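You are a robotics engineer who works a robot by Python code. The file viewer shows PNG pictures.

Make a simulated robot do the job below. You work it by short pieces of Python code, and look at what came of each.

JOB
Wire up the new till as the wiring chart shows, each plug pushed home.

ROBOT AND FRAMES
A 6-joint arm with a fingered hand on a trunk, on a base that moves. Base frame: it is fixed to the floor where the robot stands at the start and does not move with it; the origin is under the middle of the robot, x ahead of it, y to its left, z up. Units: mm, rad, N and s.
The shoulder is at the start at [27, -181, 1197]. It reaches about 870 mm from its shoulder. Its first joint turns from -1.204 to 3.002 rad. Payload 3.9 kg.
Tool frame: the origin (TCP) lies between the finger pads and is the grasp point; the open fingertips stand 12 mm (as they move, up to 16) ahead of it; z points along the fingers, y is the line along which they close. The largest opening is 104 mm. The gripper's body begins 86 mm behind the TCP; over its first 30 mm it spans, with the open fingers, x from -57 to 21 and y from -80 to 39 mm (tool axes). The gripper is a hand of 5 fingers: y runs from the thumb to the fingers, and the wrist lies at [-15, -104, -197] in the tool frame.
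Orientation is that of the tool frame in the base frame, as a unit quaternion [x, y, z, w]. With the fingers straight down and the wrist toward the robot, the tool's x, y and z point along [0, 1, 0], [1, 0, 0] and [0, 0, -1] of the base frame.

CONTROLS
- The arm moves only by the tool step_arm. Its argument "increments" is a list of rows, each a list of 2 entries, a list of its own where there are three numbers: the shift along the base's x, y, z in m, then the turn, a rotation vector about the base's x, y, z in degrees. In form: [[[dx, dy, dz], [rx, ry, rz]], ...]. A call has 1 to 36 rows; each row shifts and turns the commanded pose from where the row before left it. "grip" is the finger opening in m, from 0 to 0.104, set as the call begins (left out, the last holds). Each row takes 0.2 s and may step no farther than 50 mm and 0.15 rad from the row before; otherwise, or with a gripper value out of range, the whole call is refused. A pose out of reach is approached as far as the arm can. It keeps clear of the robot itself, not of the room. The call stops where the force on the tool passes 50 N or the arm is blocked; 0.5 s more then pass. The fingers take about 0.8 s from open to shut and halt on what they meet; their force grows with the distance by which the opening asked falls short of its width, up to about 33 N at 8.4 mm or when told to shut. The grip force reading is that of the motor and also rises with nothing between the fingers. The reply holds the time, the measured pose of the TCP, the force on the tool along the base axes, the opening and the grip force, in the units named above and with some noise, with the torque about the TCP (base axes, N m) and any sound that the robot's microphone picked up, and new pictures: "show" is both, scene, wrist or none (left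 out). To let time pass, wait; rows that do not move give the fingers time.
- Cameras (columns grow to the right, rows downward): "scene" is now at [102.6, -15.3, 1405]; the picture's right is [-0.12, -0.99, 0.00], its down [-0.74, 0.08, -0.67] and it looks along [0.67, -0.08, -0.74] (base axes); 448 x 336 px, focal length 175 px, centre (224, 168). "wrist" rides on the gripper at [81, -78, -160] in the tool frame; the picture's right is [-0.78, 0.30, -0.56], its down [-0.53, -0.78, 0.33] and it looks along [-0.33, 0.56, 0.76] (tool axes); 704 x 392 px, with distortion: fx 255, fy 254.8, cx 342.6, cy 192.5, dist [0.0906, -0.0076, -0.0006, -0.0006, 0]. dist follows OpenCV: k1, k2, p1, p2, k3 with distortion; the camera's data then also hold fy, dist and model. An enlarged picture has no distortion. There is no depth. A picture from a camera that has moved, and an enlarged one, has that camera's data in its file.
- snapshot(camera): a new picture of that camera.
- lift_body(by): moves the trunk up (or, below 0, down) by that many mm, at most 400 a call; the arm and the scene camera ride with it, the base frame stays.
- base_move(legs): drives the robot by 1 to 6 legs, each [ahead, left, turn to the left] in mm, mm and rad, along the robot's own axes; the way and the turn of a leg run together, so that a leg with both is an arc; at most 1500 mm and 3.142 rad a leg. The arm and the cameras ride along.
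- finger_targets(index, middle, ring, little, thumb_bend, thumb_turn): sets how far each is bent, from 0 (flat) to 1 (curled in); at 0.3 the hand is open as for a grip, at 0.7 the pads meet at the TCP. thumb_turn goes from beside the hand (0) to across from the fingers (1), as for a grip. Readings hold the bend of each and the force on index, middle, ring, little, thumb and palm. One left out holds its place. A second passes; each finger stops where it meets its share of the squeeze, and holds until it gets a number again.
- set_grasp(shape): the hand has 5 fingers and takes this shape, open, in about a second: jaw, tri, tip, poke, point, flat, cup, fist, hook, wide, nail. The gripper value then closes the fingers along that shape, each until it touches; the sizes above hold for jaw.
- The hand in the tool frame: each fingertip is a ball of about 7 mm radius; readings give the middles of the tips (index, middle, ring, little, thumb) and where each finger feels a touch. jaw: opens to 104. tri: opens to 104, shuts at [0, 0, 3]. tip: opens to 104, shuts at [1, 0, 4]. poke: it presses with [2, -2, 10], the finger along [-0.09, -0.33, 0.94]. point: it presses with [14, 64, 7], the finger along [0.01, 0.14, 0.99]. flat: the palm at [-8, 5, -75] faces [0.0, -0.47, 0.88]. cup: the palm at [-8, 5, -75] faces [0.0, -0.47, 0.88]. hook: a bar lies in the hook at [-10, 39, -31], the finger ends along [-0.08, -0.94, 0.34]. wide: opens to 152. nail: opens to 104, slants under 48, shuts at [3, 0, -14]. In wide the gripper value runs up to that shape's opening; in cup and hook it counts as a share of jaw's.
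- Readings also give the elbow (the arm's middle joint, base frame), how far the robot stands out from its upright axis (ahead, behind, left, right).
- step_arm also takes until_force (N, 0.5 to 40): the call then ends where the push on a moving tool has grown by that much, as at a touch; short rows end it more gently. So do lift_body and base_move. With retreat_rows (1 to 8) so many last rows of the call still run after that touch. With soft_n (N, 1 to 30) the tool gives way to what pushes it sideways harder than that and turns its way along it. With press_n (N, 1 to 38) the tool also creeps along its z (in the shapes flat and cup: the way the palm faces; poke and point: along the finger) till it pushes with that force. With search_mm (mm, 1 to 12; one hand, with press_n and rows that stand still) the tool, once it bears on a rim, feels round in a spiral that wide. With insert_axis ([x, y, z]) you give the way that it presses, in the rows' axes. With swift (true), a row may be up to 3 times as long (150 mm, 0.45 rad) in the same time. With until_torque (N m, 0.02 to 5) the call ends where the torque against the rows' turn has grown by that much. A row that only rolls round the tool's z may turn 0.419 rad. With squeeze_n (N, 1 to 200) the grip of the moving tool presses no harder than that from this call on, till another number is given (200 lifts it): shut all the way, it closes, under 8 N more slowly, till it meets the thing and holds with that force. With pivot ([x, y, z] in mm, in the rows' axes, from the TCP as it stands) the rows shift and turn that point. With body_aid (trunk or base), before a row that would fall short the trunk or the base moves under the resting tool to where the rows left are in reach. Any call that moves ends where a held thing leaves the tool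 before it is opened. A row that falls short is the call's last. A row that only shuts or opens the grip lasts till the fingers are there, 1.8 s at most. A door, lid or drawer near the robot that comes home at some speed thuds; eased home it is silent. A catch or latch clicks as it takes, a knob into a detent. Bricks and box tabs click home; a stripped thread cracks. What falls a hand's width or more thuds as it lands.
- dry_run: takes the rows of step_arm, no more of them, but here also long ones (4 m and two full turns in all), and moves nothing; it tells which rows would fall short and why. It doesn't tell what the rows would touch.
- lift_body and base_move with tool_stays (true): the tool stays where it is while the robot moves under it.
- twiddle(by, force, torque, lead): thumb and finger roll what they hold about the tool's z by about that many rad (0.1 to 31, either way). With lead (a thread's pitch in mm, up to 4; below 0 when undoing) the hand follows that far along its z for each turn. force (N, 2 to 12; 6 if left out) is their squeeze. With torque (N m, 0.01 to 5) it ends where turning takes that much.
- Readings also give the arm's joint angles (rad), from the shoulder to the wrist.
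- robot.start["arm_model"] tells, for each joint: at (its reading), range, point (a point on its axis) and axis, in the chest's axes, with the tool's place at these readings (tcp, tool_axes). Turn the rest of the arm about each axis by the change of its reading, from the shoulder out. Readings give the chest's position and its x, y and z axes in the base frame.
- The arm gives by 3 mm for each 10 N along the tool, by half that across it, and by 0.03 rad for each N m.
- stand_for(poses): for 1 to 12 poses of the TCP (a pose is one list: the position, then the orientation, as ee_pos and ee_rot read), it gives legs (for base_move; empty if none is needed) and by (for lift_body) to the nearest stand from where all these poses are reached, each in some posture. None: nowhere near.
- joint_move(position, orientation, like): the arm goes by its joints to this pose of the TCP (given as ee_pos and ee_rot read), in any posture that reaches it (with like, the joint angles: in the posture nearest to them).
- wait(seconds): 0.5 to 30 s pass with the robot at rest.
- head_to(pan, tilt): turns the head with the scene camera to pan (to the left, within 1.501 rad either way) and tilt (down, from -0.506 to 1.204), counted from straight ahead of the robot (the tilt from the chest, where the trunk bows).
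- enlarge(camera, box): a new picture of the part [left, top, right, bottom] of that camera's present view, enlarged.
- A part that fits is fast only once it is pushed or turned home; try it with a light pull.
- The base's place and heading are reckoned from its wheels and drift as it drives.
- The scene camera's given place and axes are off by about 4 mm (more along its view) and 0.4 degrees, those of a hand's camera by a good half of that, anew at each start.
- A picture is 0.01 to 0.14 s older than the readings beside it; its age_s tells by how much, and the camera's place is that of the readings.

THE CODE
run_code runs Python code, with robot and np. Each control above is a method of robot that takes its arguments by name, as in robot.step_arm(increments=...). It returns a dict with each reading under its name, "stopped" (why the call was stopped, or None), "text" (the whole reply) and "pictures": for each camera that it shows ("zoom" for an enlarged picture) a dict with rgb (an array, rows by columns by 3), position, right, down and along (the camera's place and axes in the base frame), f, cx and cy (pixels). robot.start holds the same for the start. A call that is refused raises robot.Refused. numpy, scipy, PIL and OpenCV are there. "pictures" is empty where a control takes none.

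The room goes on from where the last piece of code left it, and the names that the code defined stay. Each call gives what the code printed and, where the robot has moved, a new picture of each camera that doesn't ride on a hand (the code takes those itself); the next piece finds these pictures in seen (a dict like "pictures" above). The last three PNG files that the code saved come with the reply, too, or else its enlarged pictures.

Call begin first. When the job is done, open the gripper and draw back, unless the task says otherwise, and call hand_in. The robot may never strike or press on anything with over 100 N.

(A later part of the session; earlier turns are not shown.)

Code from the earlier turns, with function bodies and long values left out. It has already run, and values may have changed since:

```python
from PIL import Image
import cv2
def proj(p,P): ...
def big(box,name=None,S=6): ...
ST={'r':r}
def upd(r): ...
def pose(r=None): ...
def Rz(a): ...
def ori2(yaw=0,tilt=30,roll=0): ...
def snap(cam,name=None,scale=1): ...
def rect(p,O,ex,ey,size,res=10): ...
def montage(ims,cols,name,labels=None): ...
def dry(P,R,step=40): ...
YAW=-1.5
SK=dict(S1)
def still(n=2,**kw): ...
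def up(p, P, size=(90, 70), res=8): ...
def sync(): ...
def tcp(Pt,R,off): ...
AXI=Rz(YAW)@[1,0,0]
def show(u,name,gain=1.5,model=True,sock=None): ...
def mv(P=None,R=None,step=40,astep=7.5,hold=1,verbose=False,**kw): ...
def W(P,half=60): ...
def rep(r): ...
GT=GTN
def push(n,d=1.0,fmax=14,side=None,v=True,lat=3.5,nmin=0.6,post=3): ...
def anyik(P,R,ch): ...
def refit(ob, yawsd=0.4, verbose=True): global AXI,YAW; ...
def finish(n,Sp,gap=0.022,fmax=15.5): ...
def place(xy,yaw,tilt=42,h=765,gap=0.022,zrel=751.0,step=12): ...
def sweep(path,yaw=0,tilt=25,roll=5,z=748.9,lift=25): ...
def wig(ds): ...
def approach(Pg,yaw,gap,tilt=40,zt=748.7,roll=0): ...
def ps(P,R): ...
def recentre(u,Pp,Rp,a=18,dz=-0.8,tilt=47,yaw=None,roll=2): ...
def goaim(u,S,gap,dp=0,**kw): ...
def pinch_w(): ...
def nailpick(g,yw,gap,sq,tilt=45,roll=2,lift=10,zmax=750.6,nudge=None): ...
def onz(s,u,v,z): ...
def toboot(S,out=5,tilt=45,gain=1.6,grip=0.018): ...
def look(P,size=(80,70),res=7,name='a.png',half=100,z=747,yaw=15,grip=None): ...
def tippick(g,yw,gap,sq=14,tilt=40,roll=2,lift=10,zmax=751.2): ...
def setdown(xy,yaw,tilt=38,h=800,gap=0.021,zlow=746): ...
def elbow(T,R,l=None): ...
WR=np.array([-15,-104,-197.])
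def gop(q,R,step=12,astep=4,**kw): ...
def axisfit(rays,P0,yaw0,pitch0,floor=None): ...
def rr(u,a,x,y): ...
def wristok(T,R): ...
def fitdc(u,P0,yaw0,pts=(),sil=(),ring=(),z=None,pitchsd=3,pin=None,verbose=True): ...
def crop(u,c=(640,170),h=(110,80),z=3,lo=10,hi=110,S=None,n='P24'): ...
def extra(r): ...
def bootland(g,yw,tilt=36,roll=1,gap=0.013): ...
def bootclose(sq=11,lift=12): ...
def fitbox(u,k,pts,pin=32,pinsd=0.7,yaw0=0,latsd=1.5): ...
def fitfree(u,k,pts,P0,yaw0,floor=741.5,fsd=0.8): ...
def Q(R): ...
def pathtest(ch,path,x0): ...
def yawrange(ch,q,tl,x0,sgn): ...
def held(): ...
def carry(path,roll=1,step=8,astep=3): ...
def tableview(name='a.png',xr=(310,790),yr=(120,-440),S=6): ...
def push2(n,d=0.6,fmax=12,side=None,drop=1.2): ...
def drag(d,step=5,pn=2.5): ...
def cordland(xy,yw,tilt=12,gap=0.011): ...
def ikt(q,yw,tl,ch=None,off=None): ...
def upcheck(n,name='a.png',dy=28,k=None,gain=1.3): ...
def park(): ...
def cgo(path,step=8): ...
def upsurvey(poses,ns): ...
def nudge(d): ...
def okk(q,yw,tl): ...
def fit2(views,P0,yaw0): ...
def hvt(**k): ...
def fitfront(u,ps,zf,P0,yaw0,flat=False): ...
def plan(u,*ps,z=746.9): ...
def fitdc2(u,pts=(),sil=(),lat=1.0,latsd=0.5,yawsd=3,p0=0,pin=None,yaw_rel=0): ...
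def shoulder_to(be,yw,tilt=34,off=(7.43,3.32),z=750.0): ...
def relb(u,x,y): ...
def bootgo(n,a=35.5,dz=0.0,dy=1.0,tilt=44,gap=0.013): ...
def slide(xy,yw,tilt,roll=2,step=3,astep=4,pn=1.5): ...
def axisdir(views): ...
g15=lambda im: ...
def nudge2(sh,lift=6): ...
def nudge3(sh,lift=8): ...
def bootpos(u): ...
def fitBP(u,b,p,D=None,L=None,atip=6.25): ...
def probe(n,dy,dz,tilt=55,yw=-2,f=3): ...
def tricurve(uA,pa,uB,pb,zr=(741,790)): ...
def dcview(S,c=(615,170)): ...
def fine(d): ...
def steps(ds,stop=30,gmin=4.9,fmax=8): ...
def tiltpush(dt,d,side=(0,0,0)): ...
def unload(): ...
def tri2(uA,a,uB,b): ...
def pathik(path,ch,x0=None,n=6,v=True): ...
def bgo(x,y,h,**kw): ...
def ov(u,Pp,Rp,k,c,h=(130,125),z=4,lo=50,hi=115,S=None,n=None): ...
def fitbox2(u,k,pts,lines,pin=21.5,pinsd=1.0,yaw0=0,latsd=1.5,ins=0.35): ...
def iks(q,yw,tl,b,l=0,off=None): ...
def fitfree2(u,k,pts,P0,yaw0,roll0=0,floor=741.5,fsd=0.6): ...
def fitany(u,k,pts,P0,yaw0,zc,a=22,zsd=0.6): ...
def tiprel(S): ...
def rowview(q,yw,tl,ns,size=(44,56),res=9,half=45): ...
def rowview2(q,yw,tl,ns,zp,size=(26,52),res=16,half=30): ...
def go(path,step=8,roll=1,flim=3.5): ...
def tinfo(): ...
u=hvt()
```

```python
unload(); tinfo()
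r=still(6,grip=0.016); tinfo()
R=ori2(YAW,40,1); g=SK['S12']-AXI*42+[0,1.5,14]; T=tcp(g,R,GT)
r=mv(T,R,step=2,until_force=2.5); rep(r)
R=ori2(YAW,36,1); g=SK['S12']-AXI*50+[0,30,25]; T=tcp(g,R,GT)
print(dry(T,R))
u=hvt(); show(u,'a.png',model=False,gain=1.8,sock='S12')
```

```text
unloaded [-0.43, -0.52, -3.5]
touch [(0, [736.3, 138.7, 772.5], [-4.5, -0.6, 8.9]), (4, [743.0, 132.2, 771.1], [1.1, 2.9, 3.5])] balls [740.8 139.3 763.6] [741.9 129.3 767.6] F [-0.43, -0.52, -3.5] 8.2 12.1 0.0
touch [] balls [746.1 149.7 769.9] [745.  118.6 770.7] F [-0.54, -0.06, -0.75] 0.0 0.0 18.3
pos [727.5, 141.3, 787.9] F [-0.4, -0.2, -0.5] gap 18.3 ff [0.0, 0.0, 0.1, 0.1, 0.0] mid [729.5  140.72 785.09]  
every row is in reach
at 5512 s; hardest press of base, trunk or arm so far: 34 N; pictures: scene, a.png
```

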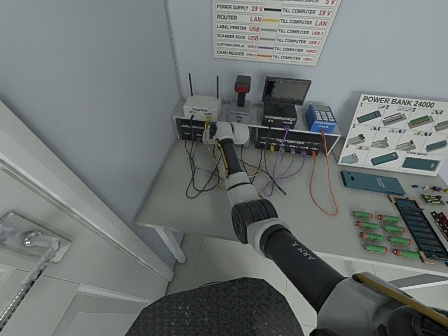

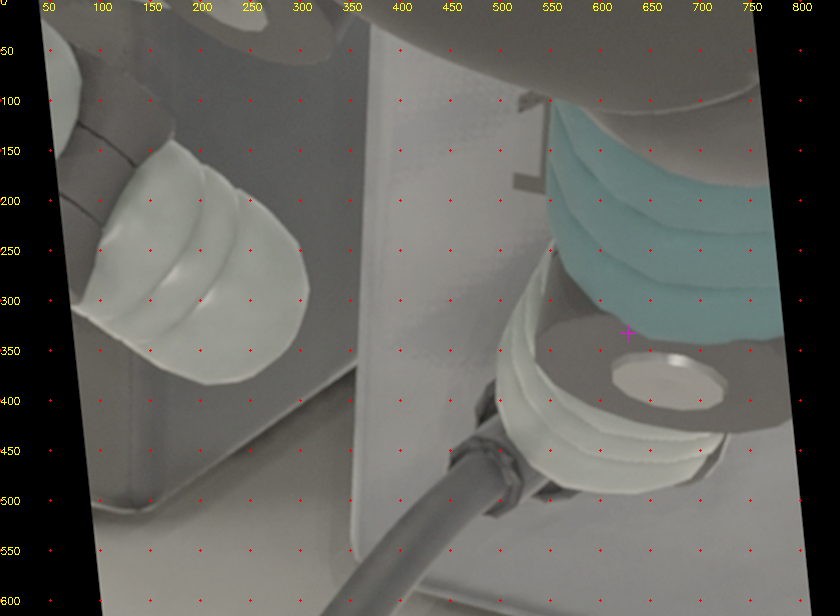

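```python
R=ori2(YAW,40,1); T=tcp((731,122,790),R,GT); r=mv(T,R,step=5); r=upd(robot.wait(seconds=0.6)); rep(r)
def plugview(n,name=None,size=(50,44),res=16,a=12,lo=15,hi=130):
    c=SK[n]-AXI*a; z=W(c,28)
    if z is None: return None
    u=up(z,c,size,res); im=np.ascontiguousarray((255*np.clip((u['rgb']-float(lo))/(hi-lo),0,1)**0.75).astype(np.uint8)); u['im']=im
    if name: Image.fromarray(im).save(name)
    return u
u12=plugview('S12','a.png'); u24=plugview('S24','b.png')
```

```text
pos [729.7, 124.4, 793.3] F [0.16, 0.13, -0.3] gap 18.3 ff [0.0, 0.1, 0.1, 0.1, 0.0] mid [731.7  123.83 790.48]
at 5514 s; hardest press of base, trunk or arm so far: 34 N; pictures: scene, a.png, b.png
```

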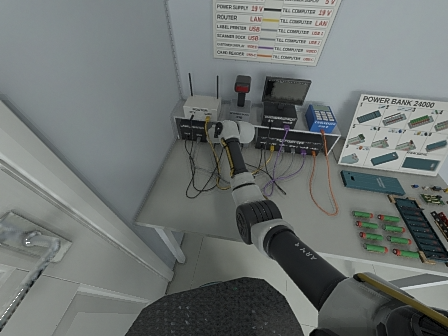

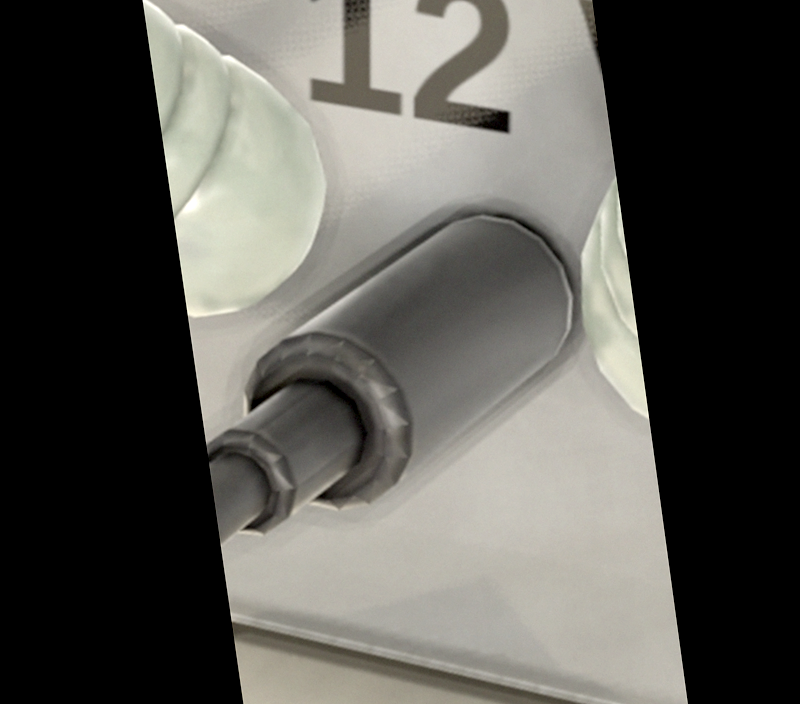

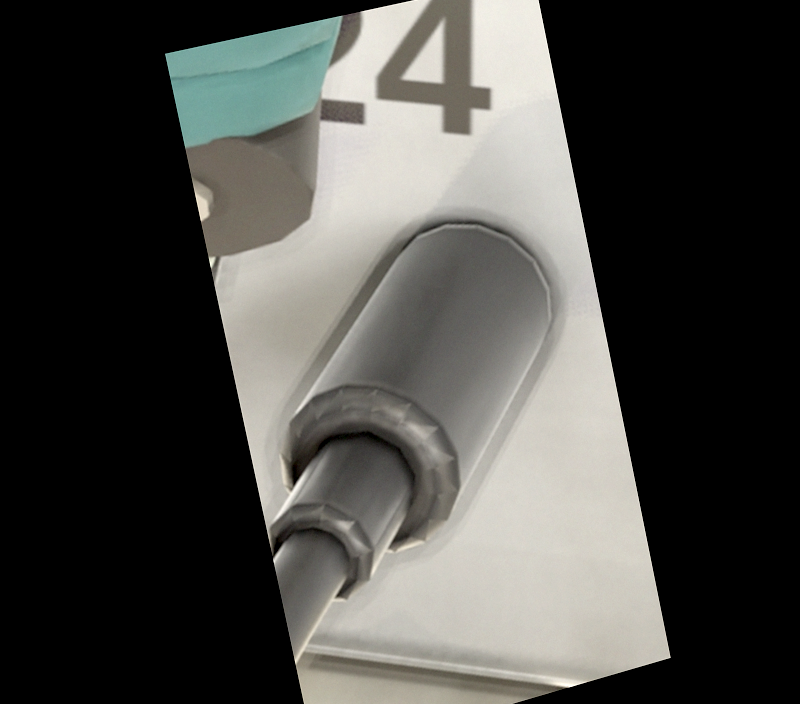

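```python
still(4,grip=0.013)
go([((712,122,798),-2,40),((708,95,802),-2,40),((712,80,802),-2,40)],step=6); upd(robot.wait(seconds=0.6))
u5=plugview('S5','a.png'); u19=plugview('S19','b.png'); p=snap('wrist','c.png',2)
```

```text
(712, 122, 798) [0.16 0.26 0.53] [0.0, 0.1, 0.0, 0.0, 0.0, 0.0]  
(708, 95, 802) [ 0.04  0.29 -0.23] [0.0, 0.1, 0.0, 0.1, 0.1, 0.0]  
(712, 80, 802) [ 0.11 -0.08 -0.12] [0.0, 0.1, 0.0, 0.0, 0.0, 0.0]
at 5520 s; hardest press of base, trunk or arm so far: 34 N; pictures: scene, a.png, b.png, c.png
```

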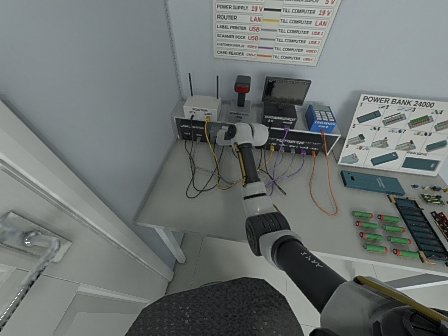

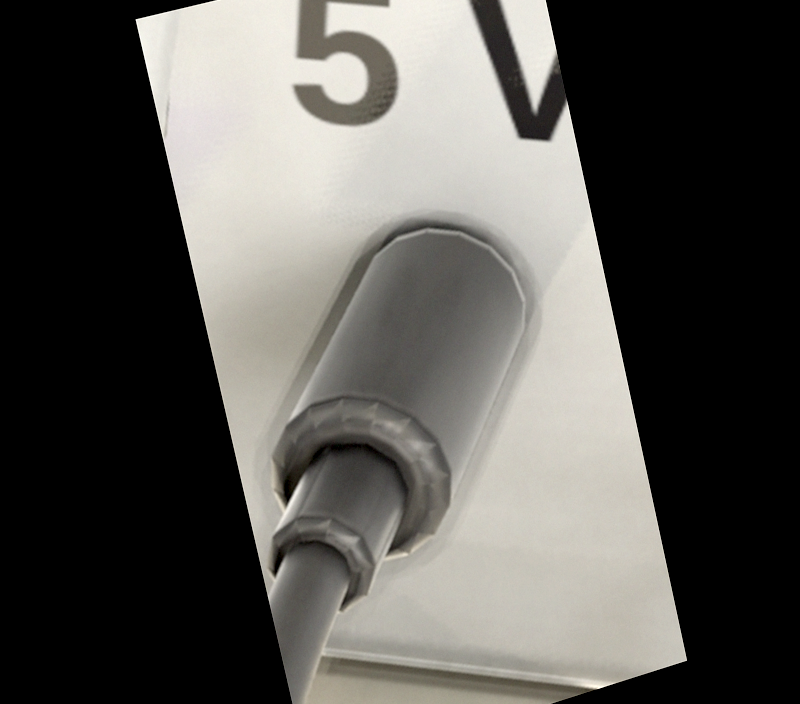

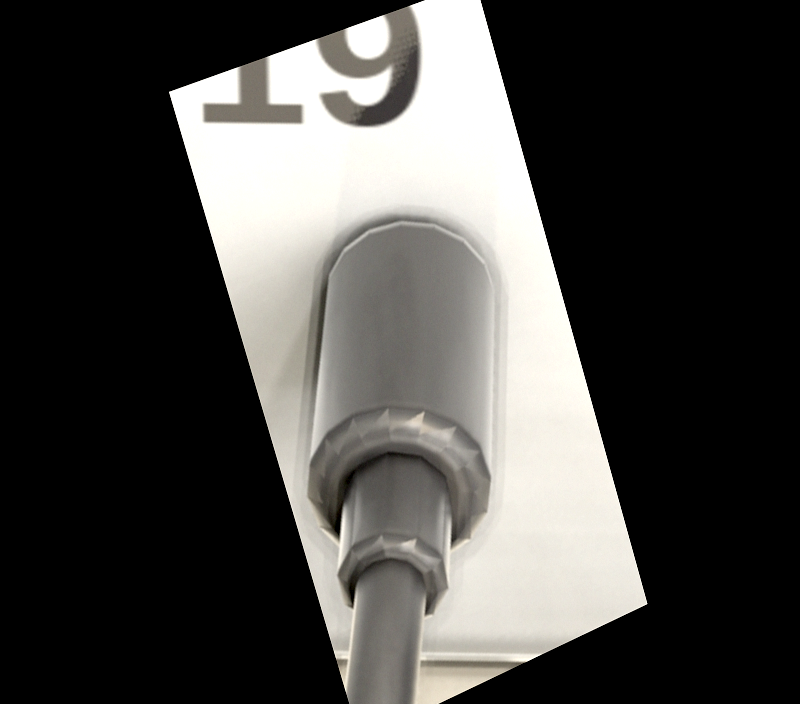

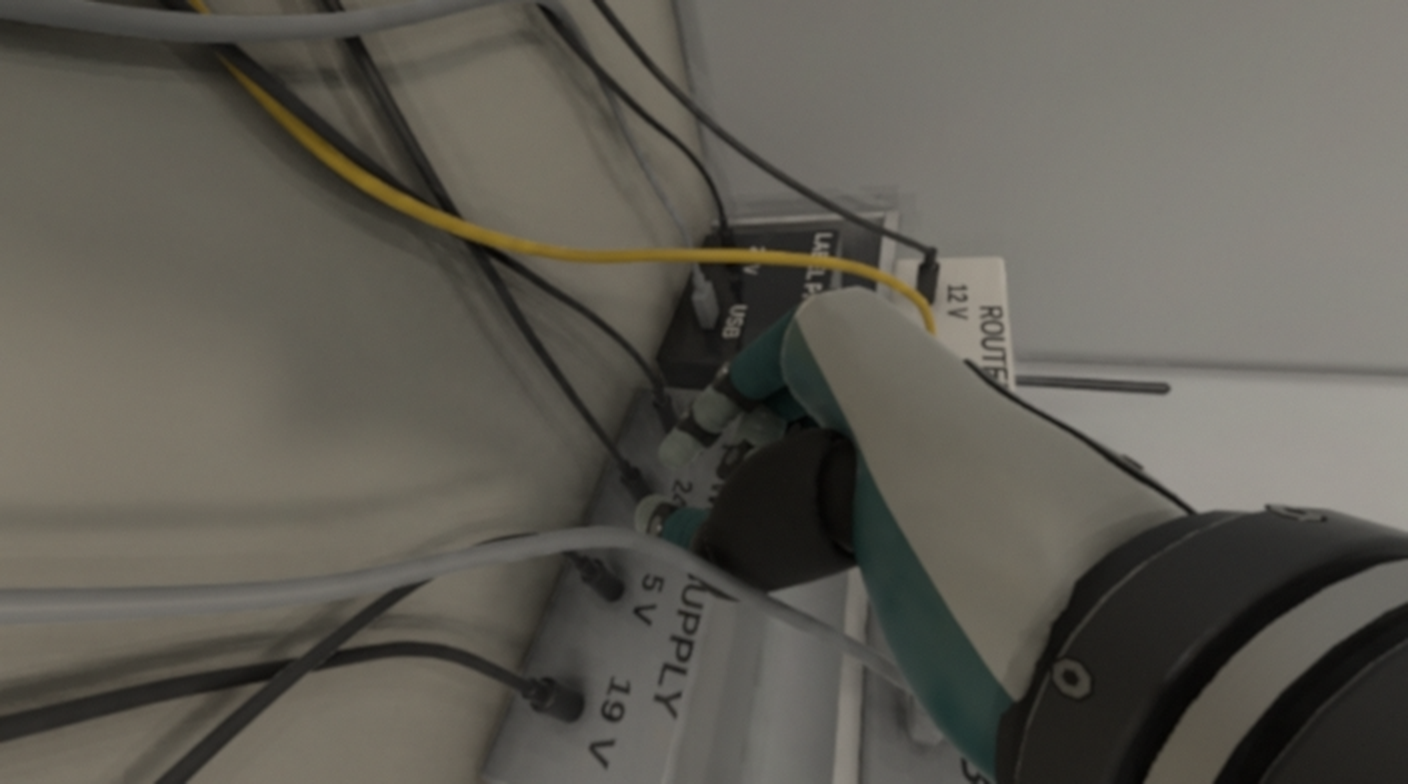

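```python
go([((716,64,798),-2,40),((724,50,790),-2,40)],step=5)
R=ori2(YAW,40,1); g=SK['S5']-AXI*35+[0,0.3,-3.0]; T=tcp(g,R,GT); print(g)
r=mv(T+[0,0,14],R,step=4); rep(r)
u0=hvt(); show(u0,'b.png',model=False,gain=1.8,sock='S5'); p=snap('wrist','c.png',2)
```

```text
(716, 64, 798) [0.03 0.47 0.04] [0.0, 0.0, 0.1, 0.0, 0.1, 0.1]  
(724, 50, 790) [0.35 0.25 0.03] [0.0, 0.0, 0.1, 0.1, 0.1, 0.0]  
[732.45  50.07 767.64]
pos [730.9, 49.9, 783.3] F [-1.0, 0.3, -0.4] gap 13.0 ff [0.1, 0.1, 0.0, 0.0, 0.0] mid [732.38  49.44 780.5 ]
at 5525 s; hardest press of base, trunk or arm so far: 34 N; pictures: scene, b.png, c.png
```

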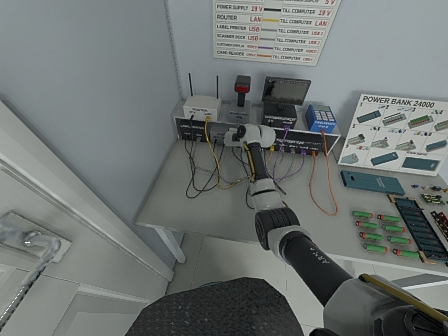

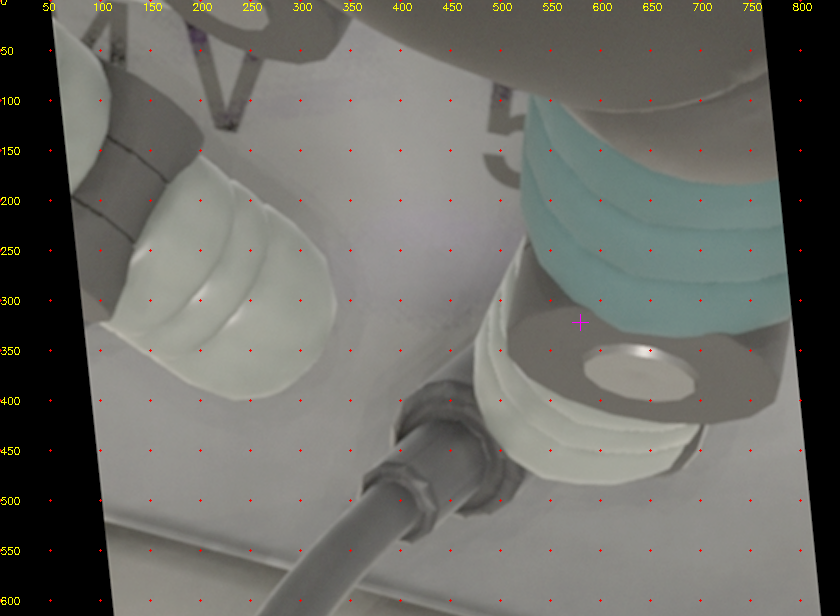

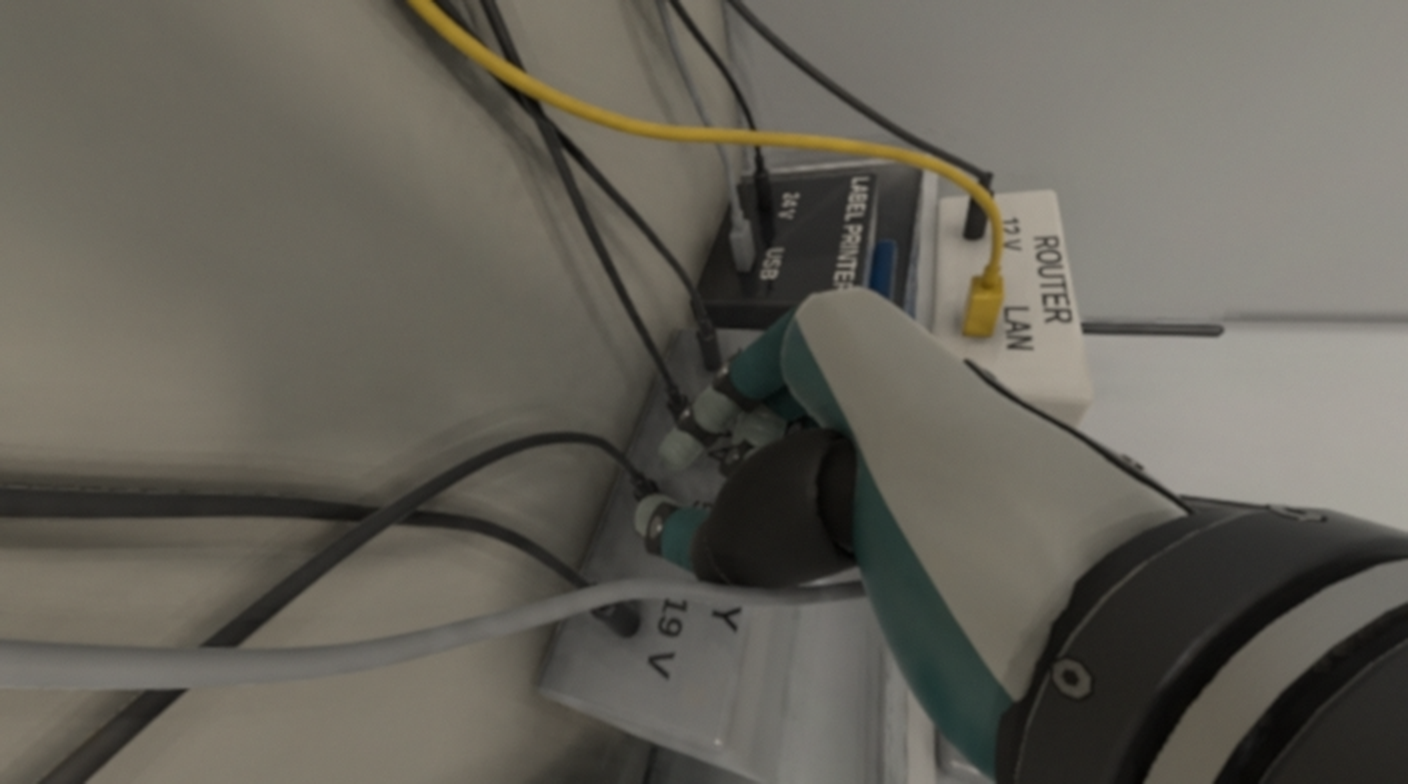

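```python
r=mv(T+[0,0.7,0.5],R,step=2,until_force=2); r=still(3); rep(r)
u0=hvt(); show(u0,'b.png',model=False,gain=1.8,sock='S5')
r=still(8,grip=0.0,squeeze_n=5); tinfo()
u=hvt(); show(u,'a.png',model=False,gain=1.8,sock='S5')
```

```text
pos [729.2, 52.2, 771.3] F [-0.25, 0.26, 0.25] gap 13.0 ff [0.0, 0.0, 0.0, 0.0, 0.0] mid [730.68  51.74 768.5 ]  
touch [(0, [731.7, 54.6, 769.1], [0.2, -3.0, 2.1]), (4, [732.6, 47.3, 768.7], [0.1, 4.9, -0.1])] balls [731.5  57.6 767.1] [732.5  42.3 768.8] F [-0.53, 0.1, 0.49] 4.8 5.8 0.0
at 5531 s; hardest press of base, trunk or arm so far: 34 N; pictures: scene, b.png, a.png
```

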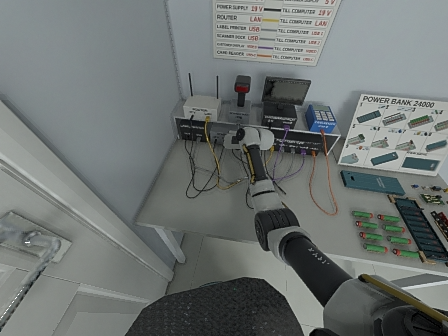

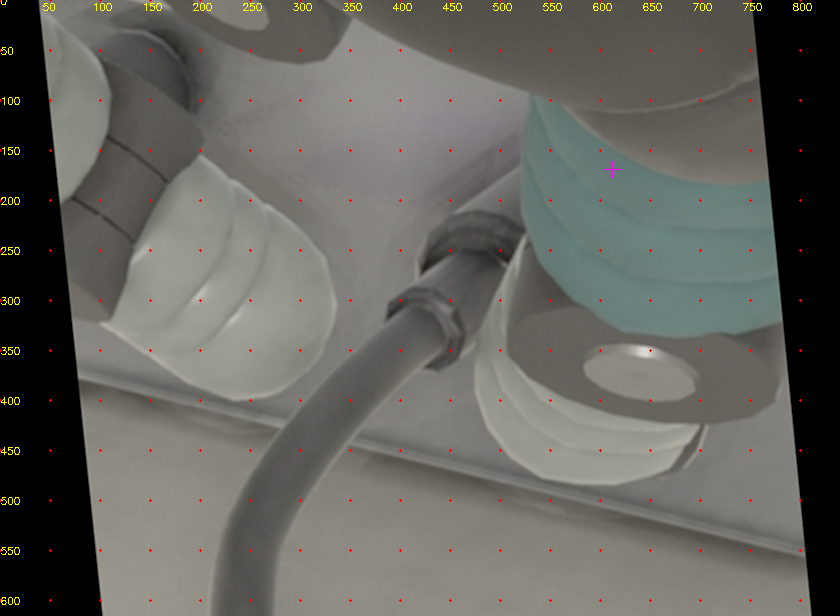

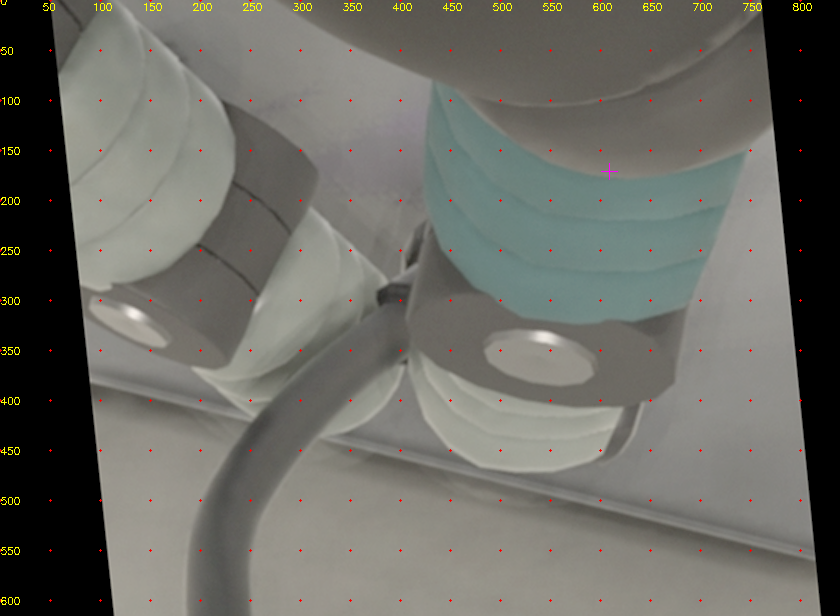

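```python
r=still(5,grip=0.012); fine([1.5,0,0.6]); fine([1.5,-0.3,0.6]); print(pinch_w())
r=still(8,grip=0.0,squeeze_n=5); tinfo()
u=hvt(); show(u,'a.png',model=False,gain=1.8,sock='S5')
```

```text
F [-0.94, 0.11, -0.21] [0.0, 0.0, 0.0, 0.1, 0.1] 13.6 
F [-1.51, -0.14, -0.28] [0.0, 0.1, 0.1, 0.1, 0.1] 13.6 
[735.68  50.95 770.45]
touch [(0, [736.1, 54.6, 769.3], [-0.7, -5.0, -0.3]), (4, [736.2, 48.0, 770.8], [0.1, 5.3, 0.3])] balls [736.8  59.6 769.6] [736.1  42.7 770.5] F [-1.48, -0.58, -0.14] 4.7 5.5 0.4
at 5537 s; hardest press of base, trunk or arm so far: 34 N; pictures: scene, a.png
```

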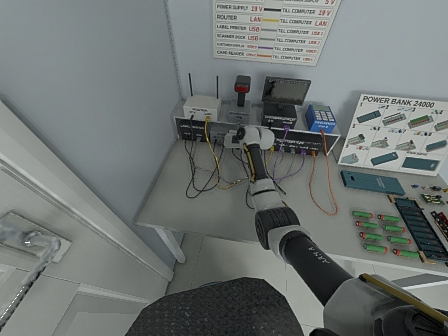

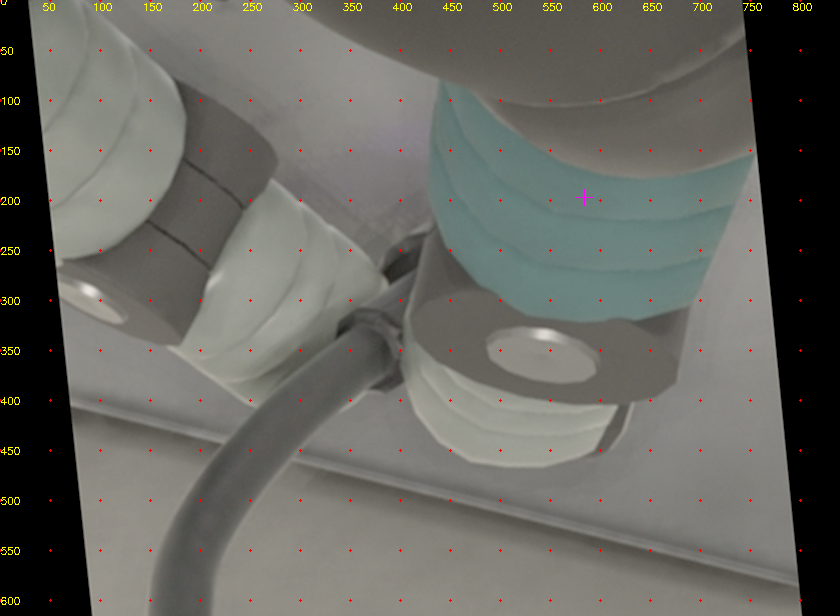

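```python
p=snap('wrist','b.png',2)
s=snap('scene'); c=proj(s,[SK['SUSB']-AXI*30])[0]; print(c)
u=big([int(c[0]-40),int(c[1]-25),int(c[0]+40),int(c[1]+40)],'a.png',8)
r=still(4); print(r['mean force'],r['wrist_torque'],r['finger forces'])
P,R_=pose(); print(R_.T@(SK['SUSB']-AXI*37-P), R_.T@(SK['SUSB']-AXI*25-P))
```

```text
[237.76 127.11]
[-1.87, -0.54, 0.0] [0.01, -0.1, -0.07] [4.8, 0.0, 0.1, 0.1, 5.4, 0.1]
[-74.3  -13.05 -95.1 ] [-83.44 -13.07 -87.32]
at 5538 s; hardest press of base, trunk or arm so far: 34 N; pictures: scene, b.png, a.png
```

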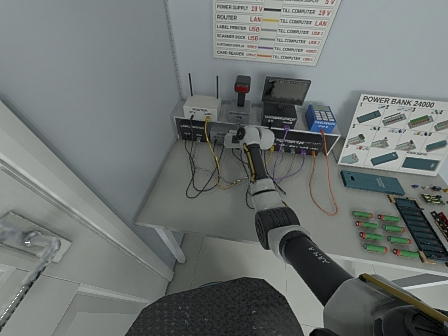

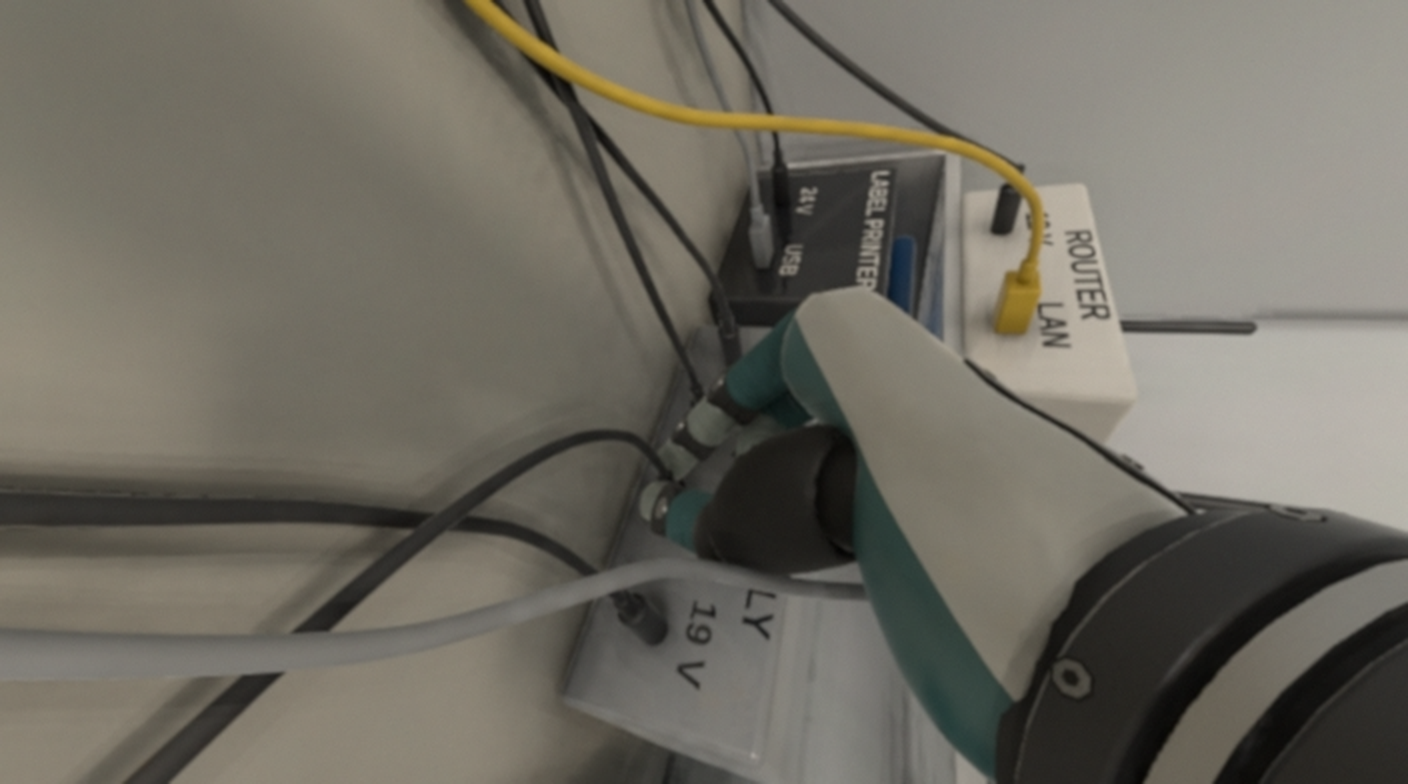

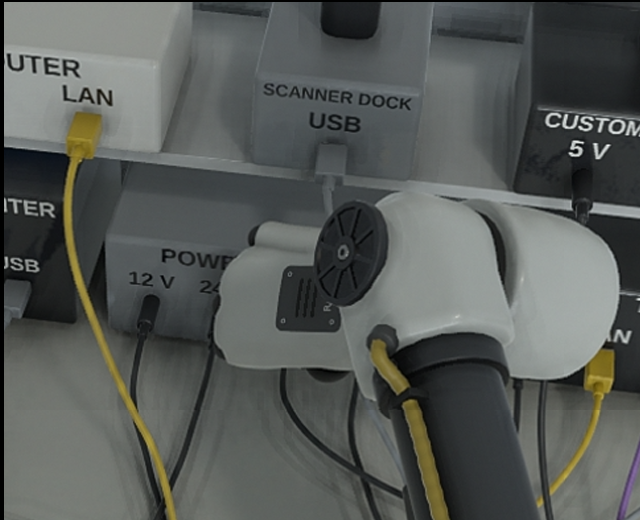

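```python
r=still(3,grip=0.0,squeeze_n=7); tinfo()
for k in range(14):
    s=push(1,d=0.8,fmax=14); F=np.array(ST['r']['mean force'])
    if s or -F[0]>12 or np.hypot(F[1],F[2])>2.8 or not held(): break
tinfo(); print(ST['r']['wrist_torque'])
u=hvt(); show(u,'a.png',model=False,gain=1.8,sock='S5')
```

```text
touch [(0, [736.5, 54.8, 769.3], [-0.4, -4.8, -0.3]), (4, [736.9, 48.3, 770.6], [0.7, 5.6, 0.1])] balls [736.9  59.6 769.6] [736.2  42.7 770.5] F [-1.44, -0.58, -0.15] 6.3 6.7 0.8
1: x735 F(-2.8 -1.1 0.2) N6/7
1: x735 F(-5.0 -0.5 -0.1) N6/8
1: x735 F(-5.5 -1.0 -0.2) N6/8
1: x735 F(-5.6 -0.6 0.1) N7/8
1: x736 F(-7.3 -0.9 0.1) N7/8
1: x736 F(-7.6 -0.7 0.3) N7/9
1: x736 F(-8.7 -0.6 0.1) N7/9
1: x737 F(-9.9 -0.8 -0.2) N8/10
1: x737 F(-11.2 -0.2 0.1) N9/10
1: x738 F(-12.5 -0.1 -0.1) N10/10
touch [(0, [740.6, 55.7, 766.5], [1.1, -4.2, -0.5]), (4, [740.5, 47.4, 766.7], [3.5, 2.4, -0.3])] balls [739.5  59.9 766.9] [737.  45. 767.] F [-12.53, -0.1, -0.06] 9.6 10.2 1.2
[0.05, -0.1, -0.02]
at 5548 s; hardest press of base, trunk or arm so far: 34 N; pictures: scene, a.png
```

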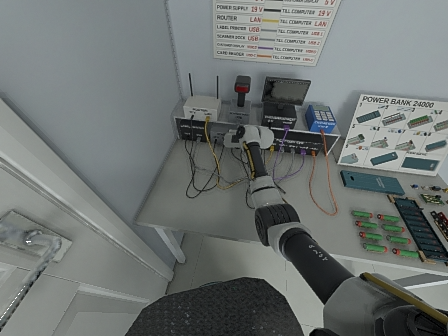

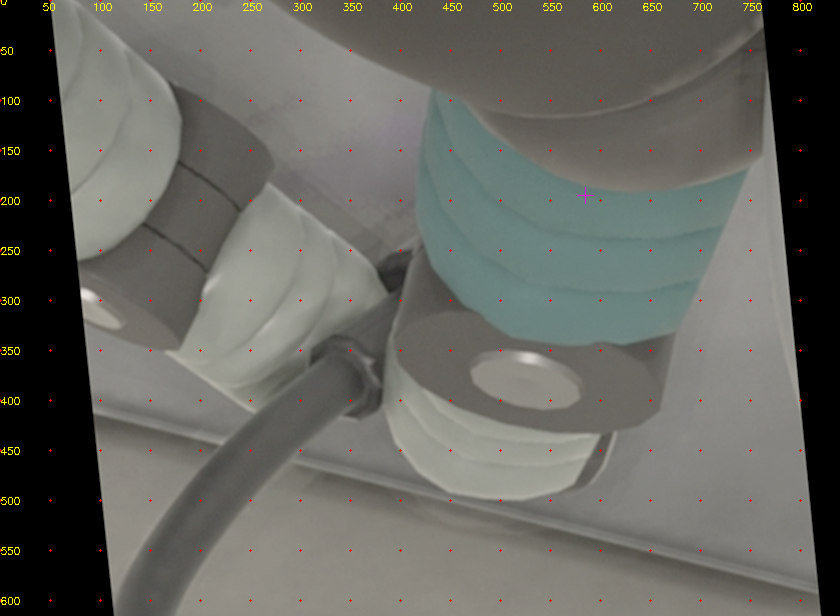

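```python
for k in range(3):
    s=push(1,d=0.8,fmax=16); F=np.array(ST['r']['mean force'])
    if s or -F[0]>14.5 or np.hypot(F[1],F[2])>2.8 or not held(): break
tinfo()
def release(f=4.5,gap=0.016):
    for i in range(12):
        push(1,d=-1.2,fmax=30,lat=9,nmin=0,v=False)
        if ST['r']['mean force'][0]>-f: break
    print('eased',ST['r']['mean force']); still(6,grip=gap); tinfo()
release()
R=ori2(YAW,40,1); g=SK['S5']-AXI*42+[0,1.5,14]; T=tcp(g,R,GT)
r=mv(T,R,step=2,until_force=2.5); rep(r); still(4,grip=0.013)
go([((716,64,798),-2,40),((712,80,802),-2,40)],step=6); upd(robot.wait(seconds=0.6))
u5b=plugview('S5','a.png'); u19b=plugview('S19','b.png')
```

```text
1: x738 F(-13.2 0.2 -0.0) N10/11
1: x739 F(-13.9 -0.1 -0.1) N10/11
1: x739 F(-15.3 -0.5 0.5) N12/11
touch [(0, [741.5, 57.3, 766.3], [1.9, -3.4, -0.3]), (4, [740.5, 49.4, 767.3], [3.2, 5.4, 0.0])] balls [739.6  60.7 766.6] [737.2  44.  767.3] F [-15.3, -0.45, 0.54] 11.5 11.4 1.3
eased [-2.11, -0.01, -0.1]
touch [] balls [740.4  66.9 768.1] [739.   35.8 769.2] F [-0.9, -0.06, -0.23] 0.1 0.1 17.3
pos [723.7, 51.7, 787.5] F [-0.3, -0.8, -0.6] gap 17.3 ff [0.1, 0.0, 0.1, 0.0, 0.1] mid [725.99  51.53 784.07]  
(716, 64, 798) [0.39 0.54 0.03] [0.0, 0.1, 0.1, 0.0, 0.0, 0.0]  
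(712, 80, 802) [ 0.07  0.22 -0.24] [0.0, 0.1, 0.0, 0.0, 0.0, 0.1]
at 5566 s; hardest press of base, trunk or arm so far: 34 N; pictures: scene, a.png, b.png
```

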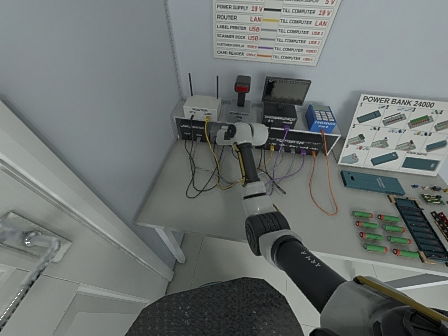

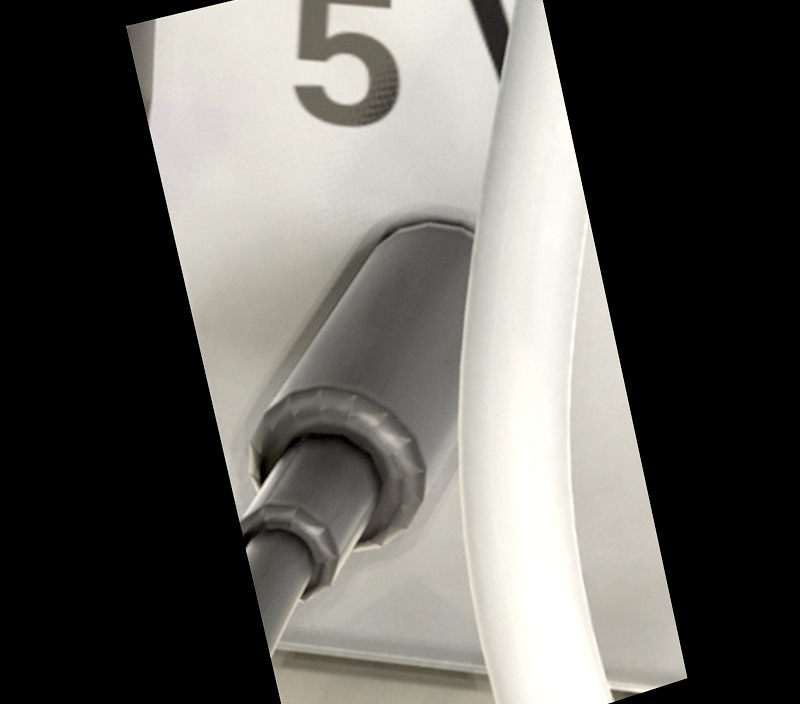

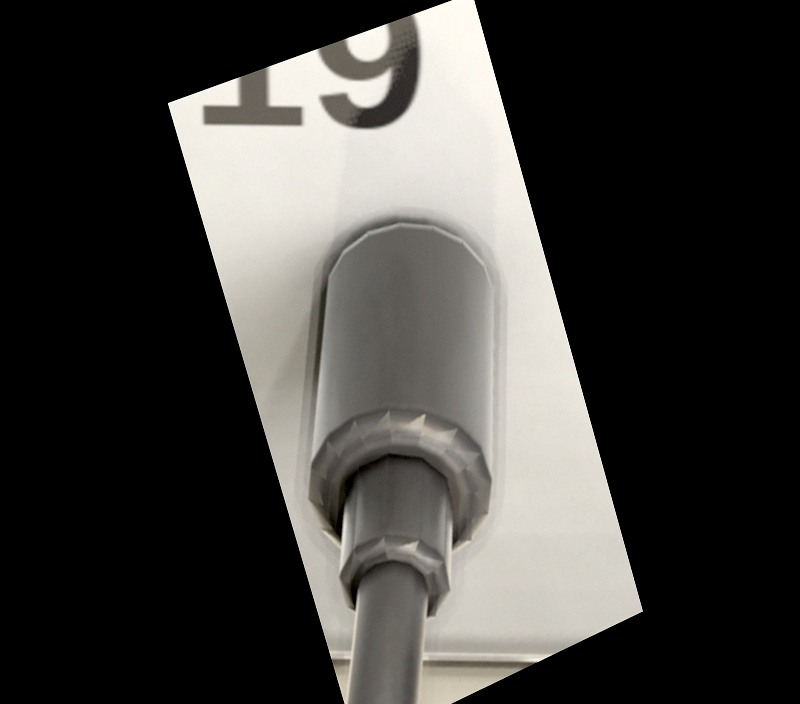

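```python
go([((675,76,808),-2,40),((640,74,838),-2,40),((600,76,865),-2,40),((590,76,930),-2,30)],step=10)
u=tableview('a.png',xr=(450,790),yr=(330,-350),S=6)
```

```text
(675, 76, 808) [-0.26  0.02  0.23] [0.0, 0.0, 0.1, 0.0, 0.1, 0.1]  
(640, 74, 838) [-0.15 -0.12  0.2 ] [0.0, 0.1, 0.1, 0.1, 0.0, 0.0]  
(600, 76, 865) [-0.31  0.11 -0.28] [0.1, 0.0, 0.1, 0.0, 0.0, 0.0]  
(590, 76, 930) [-0.03  0.09  0.19] [0.0, 0.0, 0.0, 0.0, 0.1, 0.1]
at 5573 s; hardest press of base, trunk or arm so far: 34 N; pictures: scene, a.png
```

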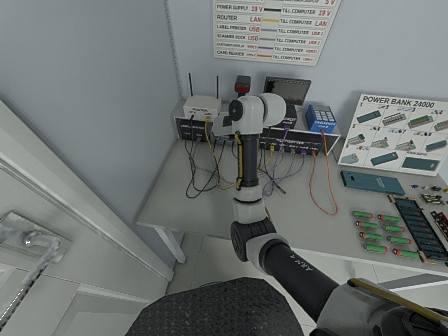

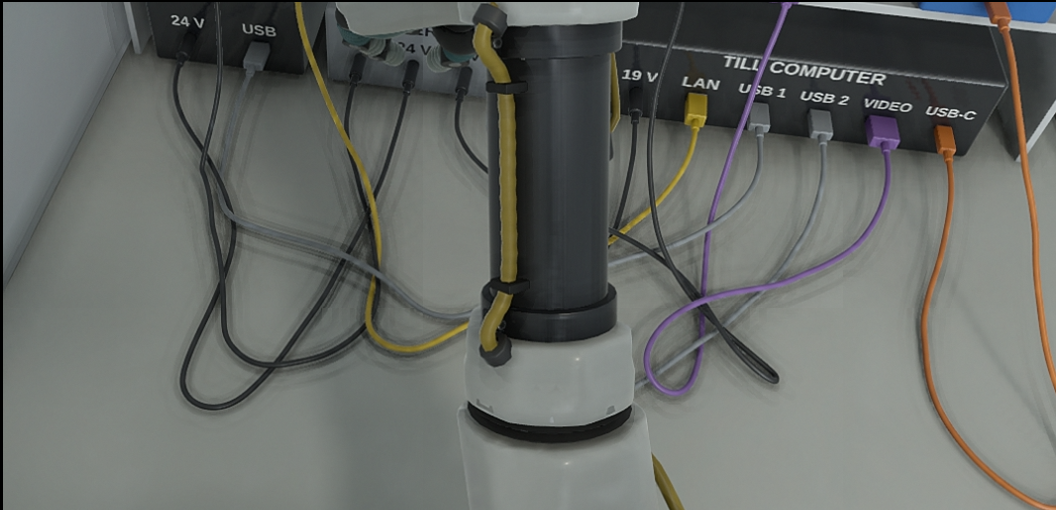

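```python
FV={}
def faceview(n,size=(34,44),res=12):
    c=SK[n]+[0,0,3.]; z=W(c,30)
    if z is None: print(n,'not in view'); return None
    im=rect(z,c,list(Rz(YAW)@[0,-1,0]),[0,0,-1],size,res).astype(float)
    l,h=np.percentile(im,1),np.percentile(im,99.5); im=np.ascontiguousarray((255*np.clip((im-l*0.8)/(h-l*0.8),0,1)**0.7).astype(np.uint8))
    for y in range(0,im.shape[0],48): cv2.putText(im,str(y),(0,y+4),0,0.35,(255,255,0),1); cv2.line(im,(25,y),(40,y),(255,0,0),1)
    d=Rz(YAW).T@(z['position']-SK[n]); th=np.degrees(np.arctan2(-d[0],d[2])); print(n,'theta %.1f'%th,'dy %.0f'%d[1])
    FV[n]=(im,th,d,z); return im
def vpose(q,yw=0,tl=6):
    R=ori2(yw,tl,1); T=tcp(q,R,GT); t=dry(T,R); w=T+R@WR
    if 'short' in t or w[0]>705: print('NO',q,t[:120],w); return False
    r=mv(T,R,step=25,astep=5); r=upd(robot.wait(seconds=0.6)); print(q,r['mean force'],r['stopped'] or ''); return True
r=upd(robot.lift_body(by=60,tool_stays=True)); sync(); print(r['stopped'],r['chest position'])
vpose((640,100,965),0,12)
if vpose((690,108,965)):
    for n in ['SUSB','S5','S24','S12']: faceview(n)
montage([FV[n][0] for n in ['S12','S24','S5','SUSB']],4,'a.png',['S12','S24','S5','SUSB'])
```

```text
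None [-27.4, 7.2, 1197.7]
(640, 100, 965) [0.0, 0.04, 0.38] 
(690, 108, 965) [-0.07, -0.13, -0.1] 
SUSB theta 37.3 dy -15
S5 theta 26.4 dy -29
S24 theta 26.5 dy -74
S12 theta 26.5 dy -118
at 5579 s; hardest press of base, trunk or arm so far: 34 N; pictures: scene, a.png
```

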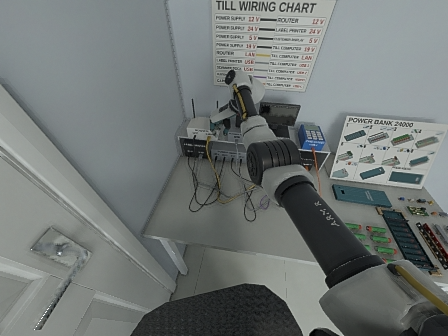

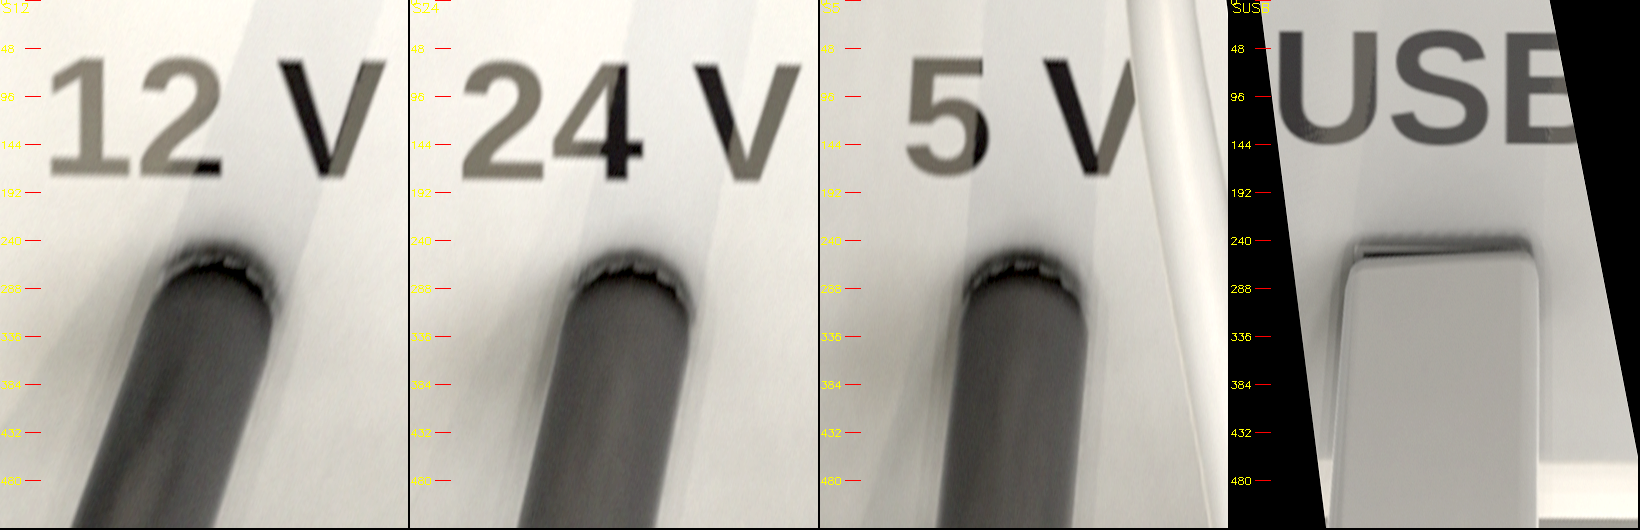

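```python
if vpose((690,235,965)):
    for n in ['RLAN','R12','PUSB','P24']: faceview(n)
montage([FV[n][0] for n in ['P24','PUSB','R12','RLAN'] if n in FV],4,'a.png',[n for n in ['P24','PUSB','R12','RLAN'] if n in FV])
```

```text
NO (690, 235, 965) would fall short: row 2, 3, 4 (row 2: the arm is stretched; short by 29.0 mm and 0.0 rad; the last pose is in reach with [ 684.29  128.01 1163.87]
Traceback (most recent call last):
  File "code892", line 3, in <module>
    montage([FV[n][0] for n in ['P24','PUSB','R12','RLAN'] if n in FV],4,'a.png',[n for n in ['P24','PUSB','R12','RLAN'] if n in FV])
    ~~~~~~~^^^^^^^^^^^^^^^^^^^^^^^^^^^^^^^^^^^^^^^^^^^^^^^^^^^^^^^^^^^^^^^^^^^^^^^^^^^^^^^^^^^^^^^^^^^^^^^^^^^^^^^^^^^^^^^^^^^^^^^^^^
  File "code19", line 19, in montage
    h=max(i.shape[0] for i in ims);w=max(i.shape[1] for i in ims); rows=(len(ims)+cols-1)//cols
ValueError: max() iterable argument is empty
at 5579 s; hardest press of base, trunk or arm so far: 34 N; pictures: scene
```

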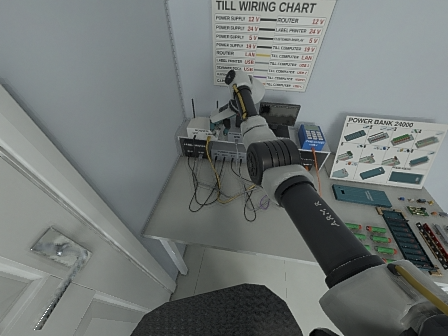

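```python
def mont(ns,name): 
    ns=[n for n in ns if n in FV]
    if ns: montage([FV[n][0] for n in ns],4,name,ns)
if vpose((688,60,965)):
    for n in ['S19']: faceview(n)
if vpose((686,-50,965)):
    for n in ['D5','T19','TLAN']: faceview(n)
mont(['S19','T19','TLAN','D5'],'a.png')
if vpose((682,-120,965)):
    for n in ['DVID','TUSB1']: faceview(n)
if vpose((680,-210,965)):
    for n in ['TUSB2','TVID']: faceview(n)
mont(['DVID','TVID','TUSB1','TUSB2'],'b.png')
if vpose((678,-265,965)):
    for n in ['CUSBC','TUSBC']: faceview(n)
mont(['CUSBC','TUSBC'],'c.png')
```

```text
(688, 60, 965) [0.03, 0.1, -0.29] 
S19 theta 26.4 dy -32
(686, -50, 965) [-0.31, -0.26, -0.15] 
D5 theta 36.7 dy -38
T19 theta 26.0 dy -49
TLAN theta 25.9 dy -1
(682, -120, 965) [-0.21, 0.03, 0.08] 
DVID theta 37.1 dy -39
TUSB1 theta 26.3 dy -24
(680, -210, 965) [-0.13, 0.27, 0.14] 
TUSB2 theta 26.4 dy -65
TVID theta 26.3 dy -17
NO (678, -265, 965) would fall short: row 2 (row 2: the arm is stretched; short by 3.0 mm and 0.0 rad; the last pose is in reach with the tr [ 672.29 -371.99 1163.87]
at 5587 s; hardest press of base, trunk or arm so far: 34 N; pictures: scene, a.png, b.png
```

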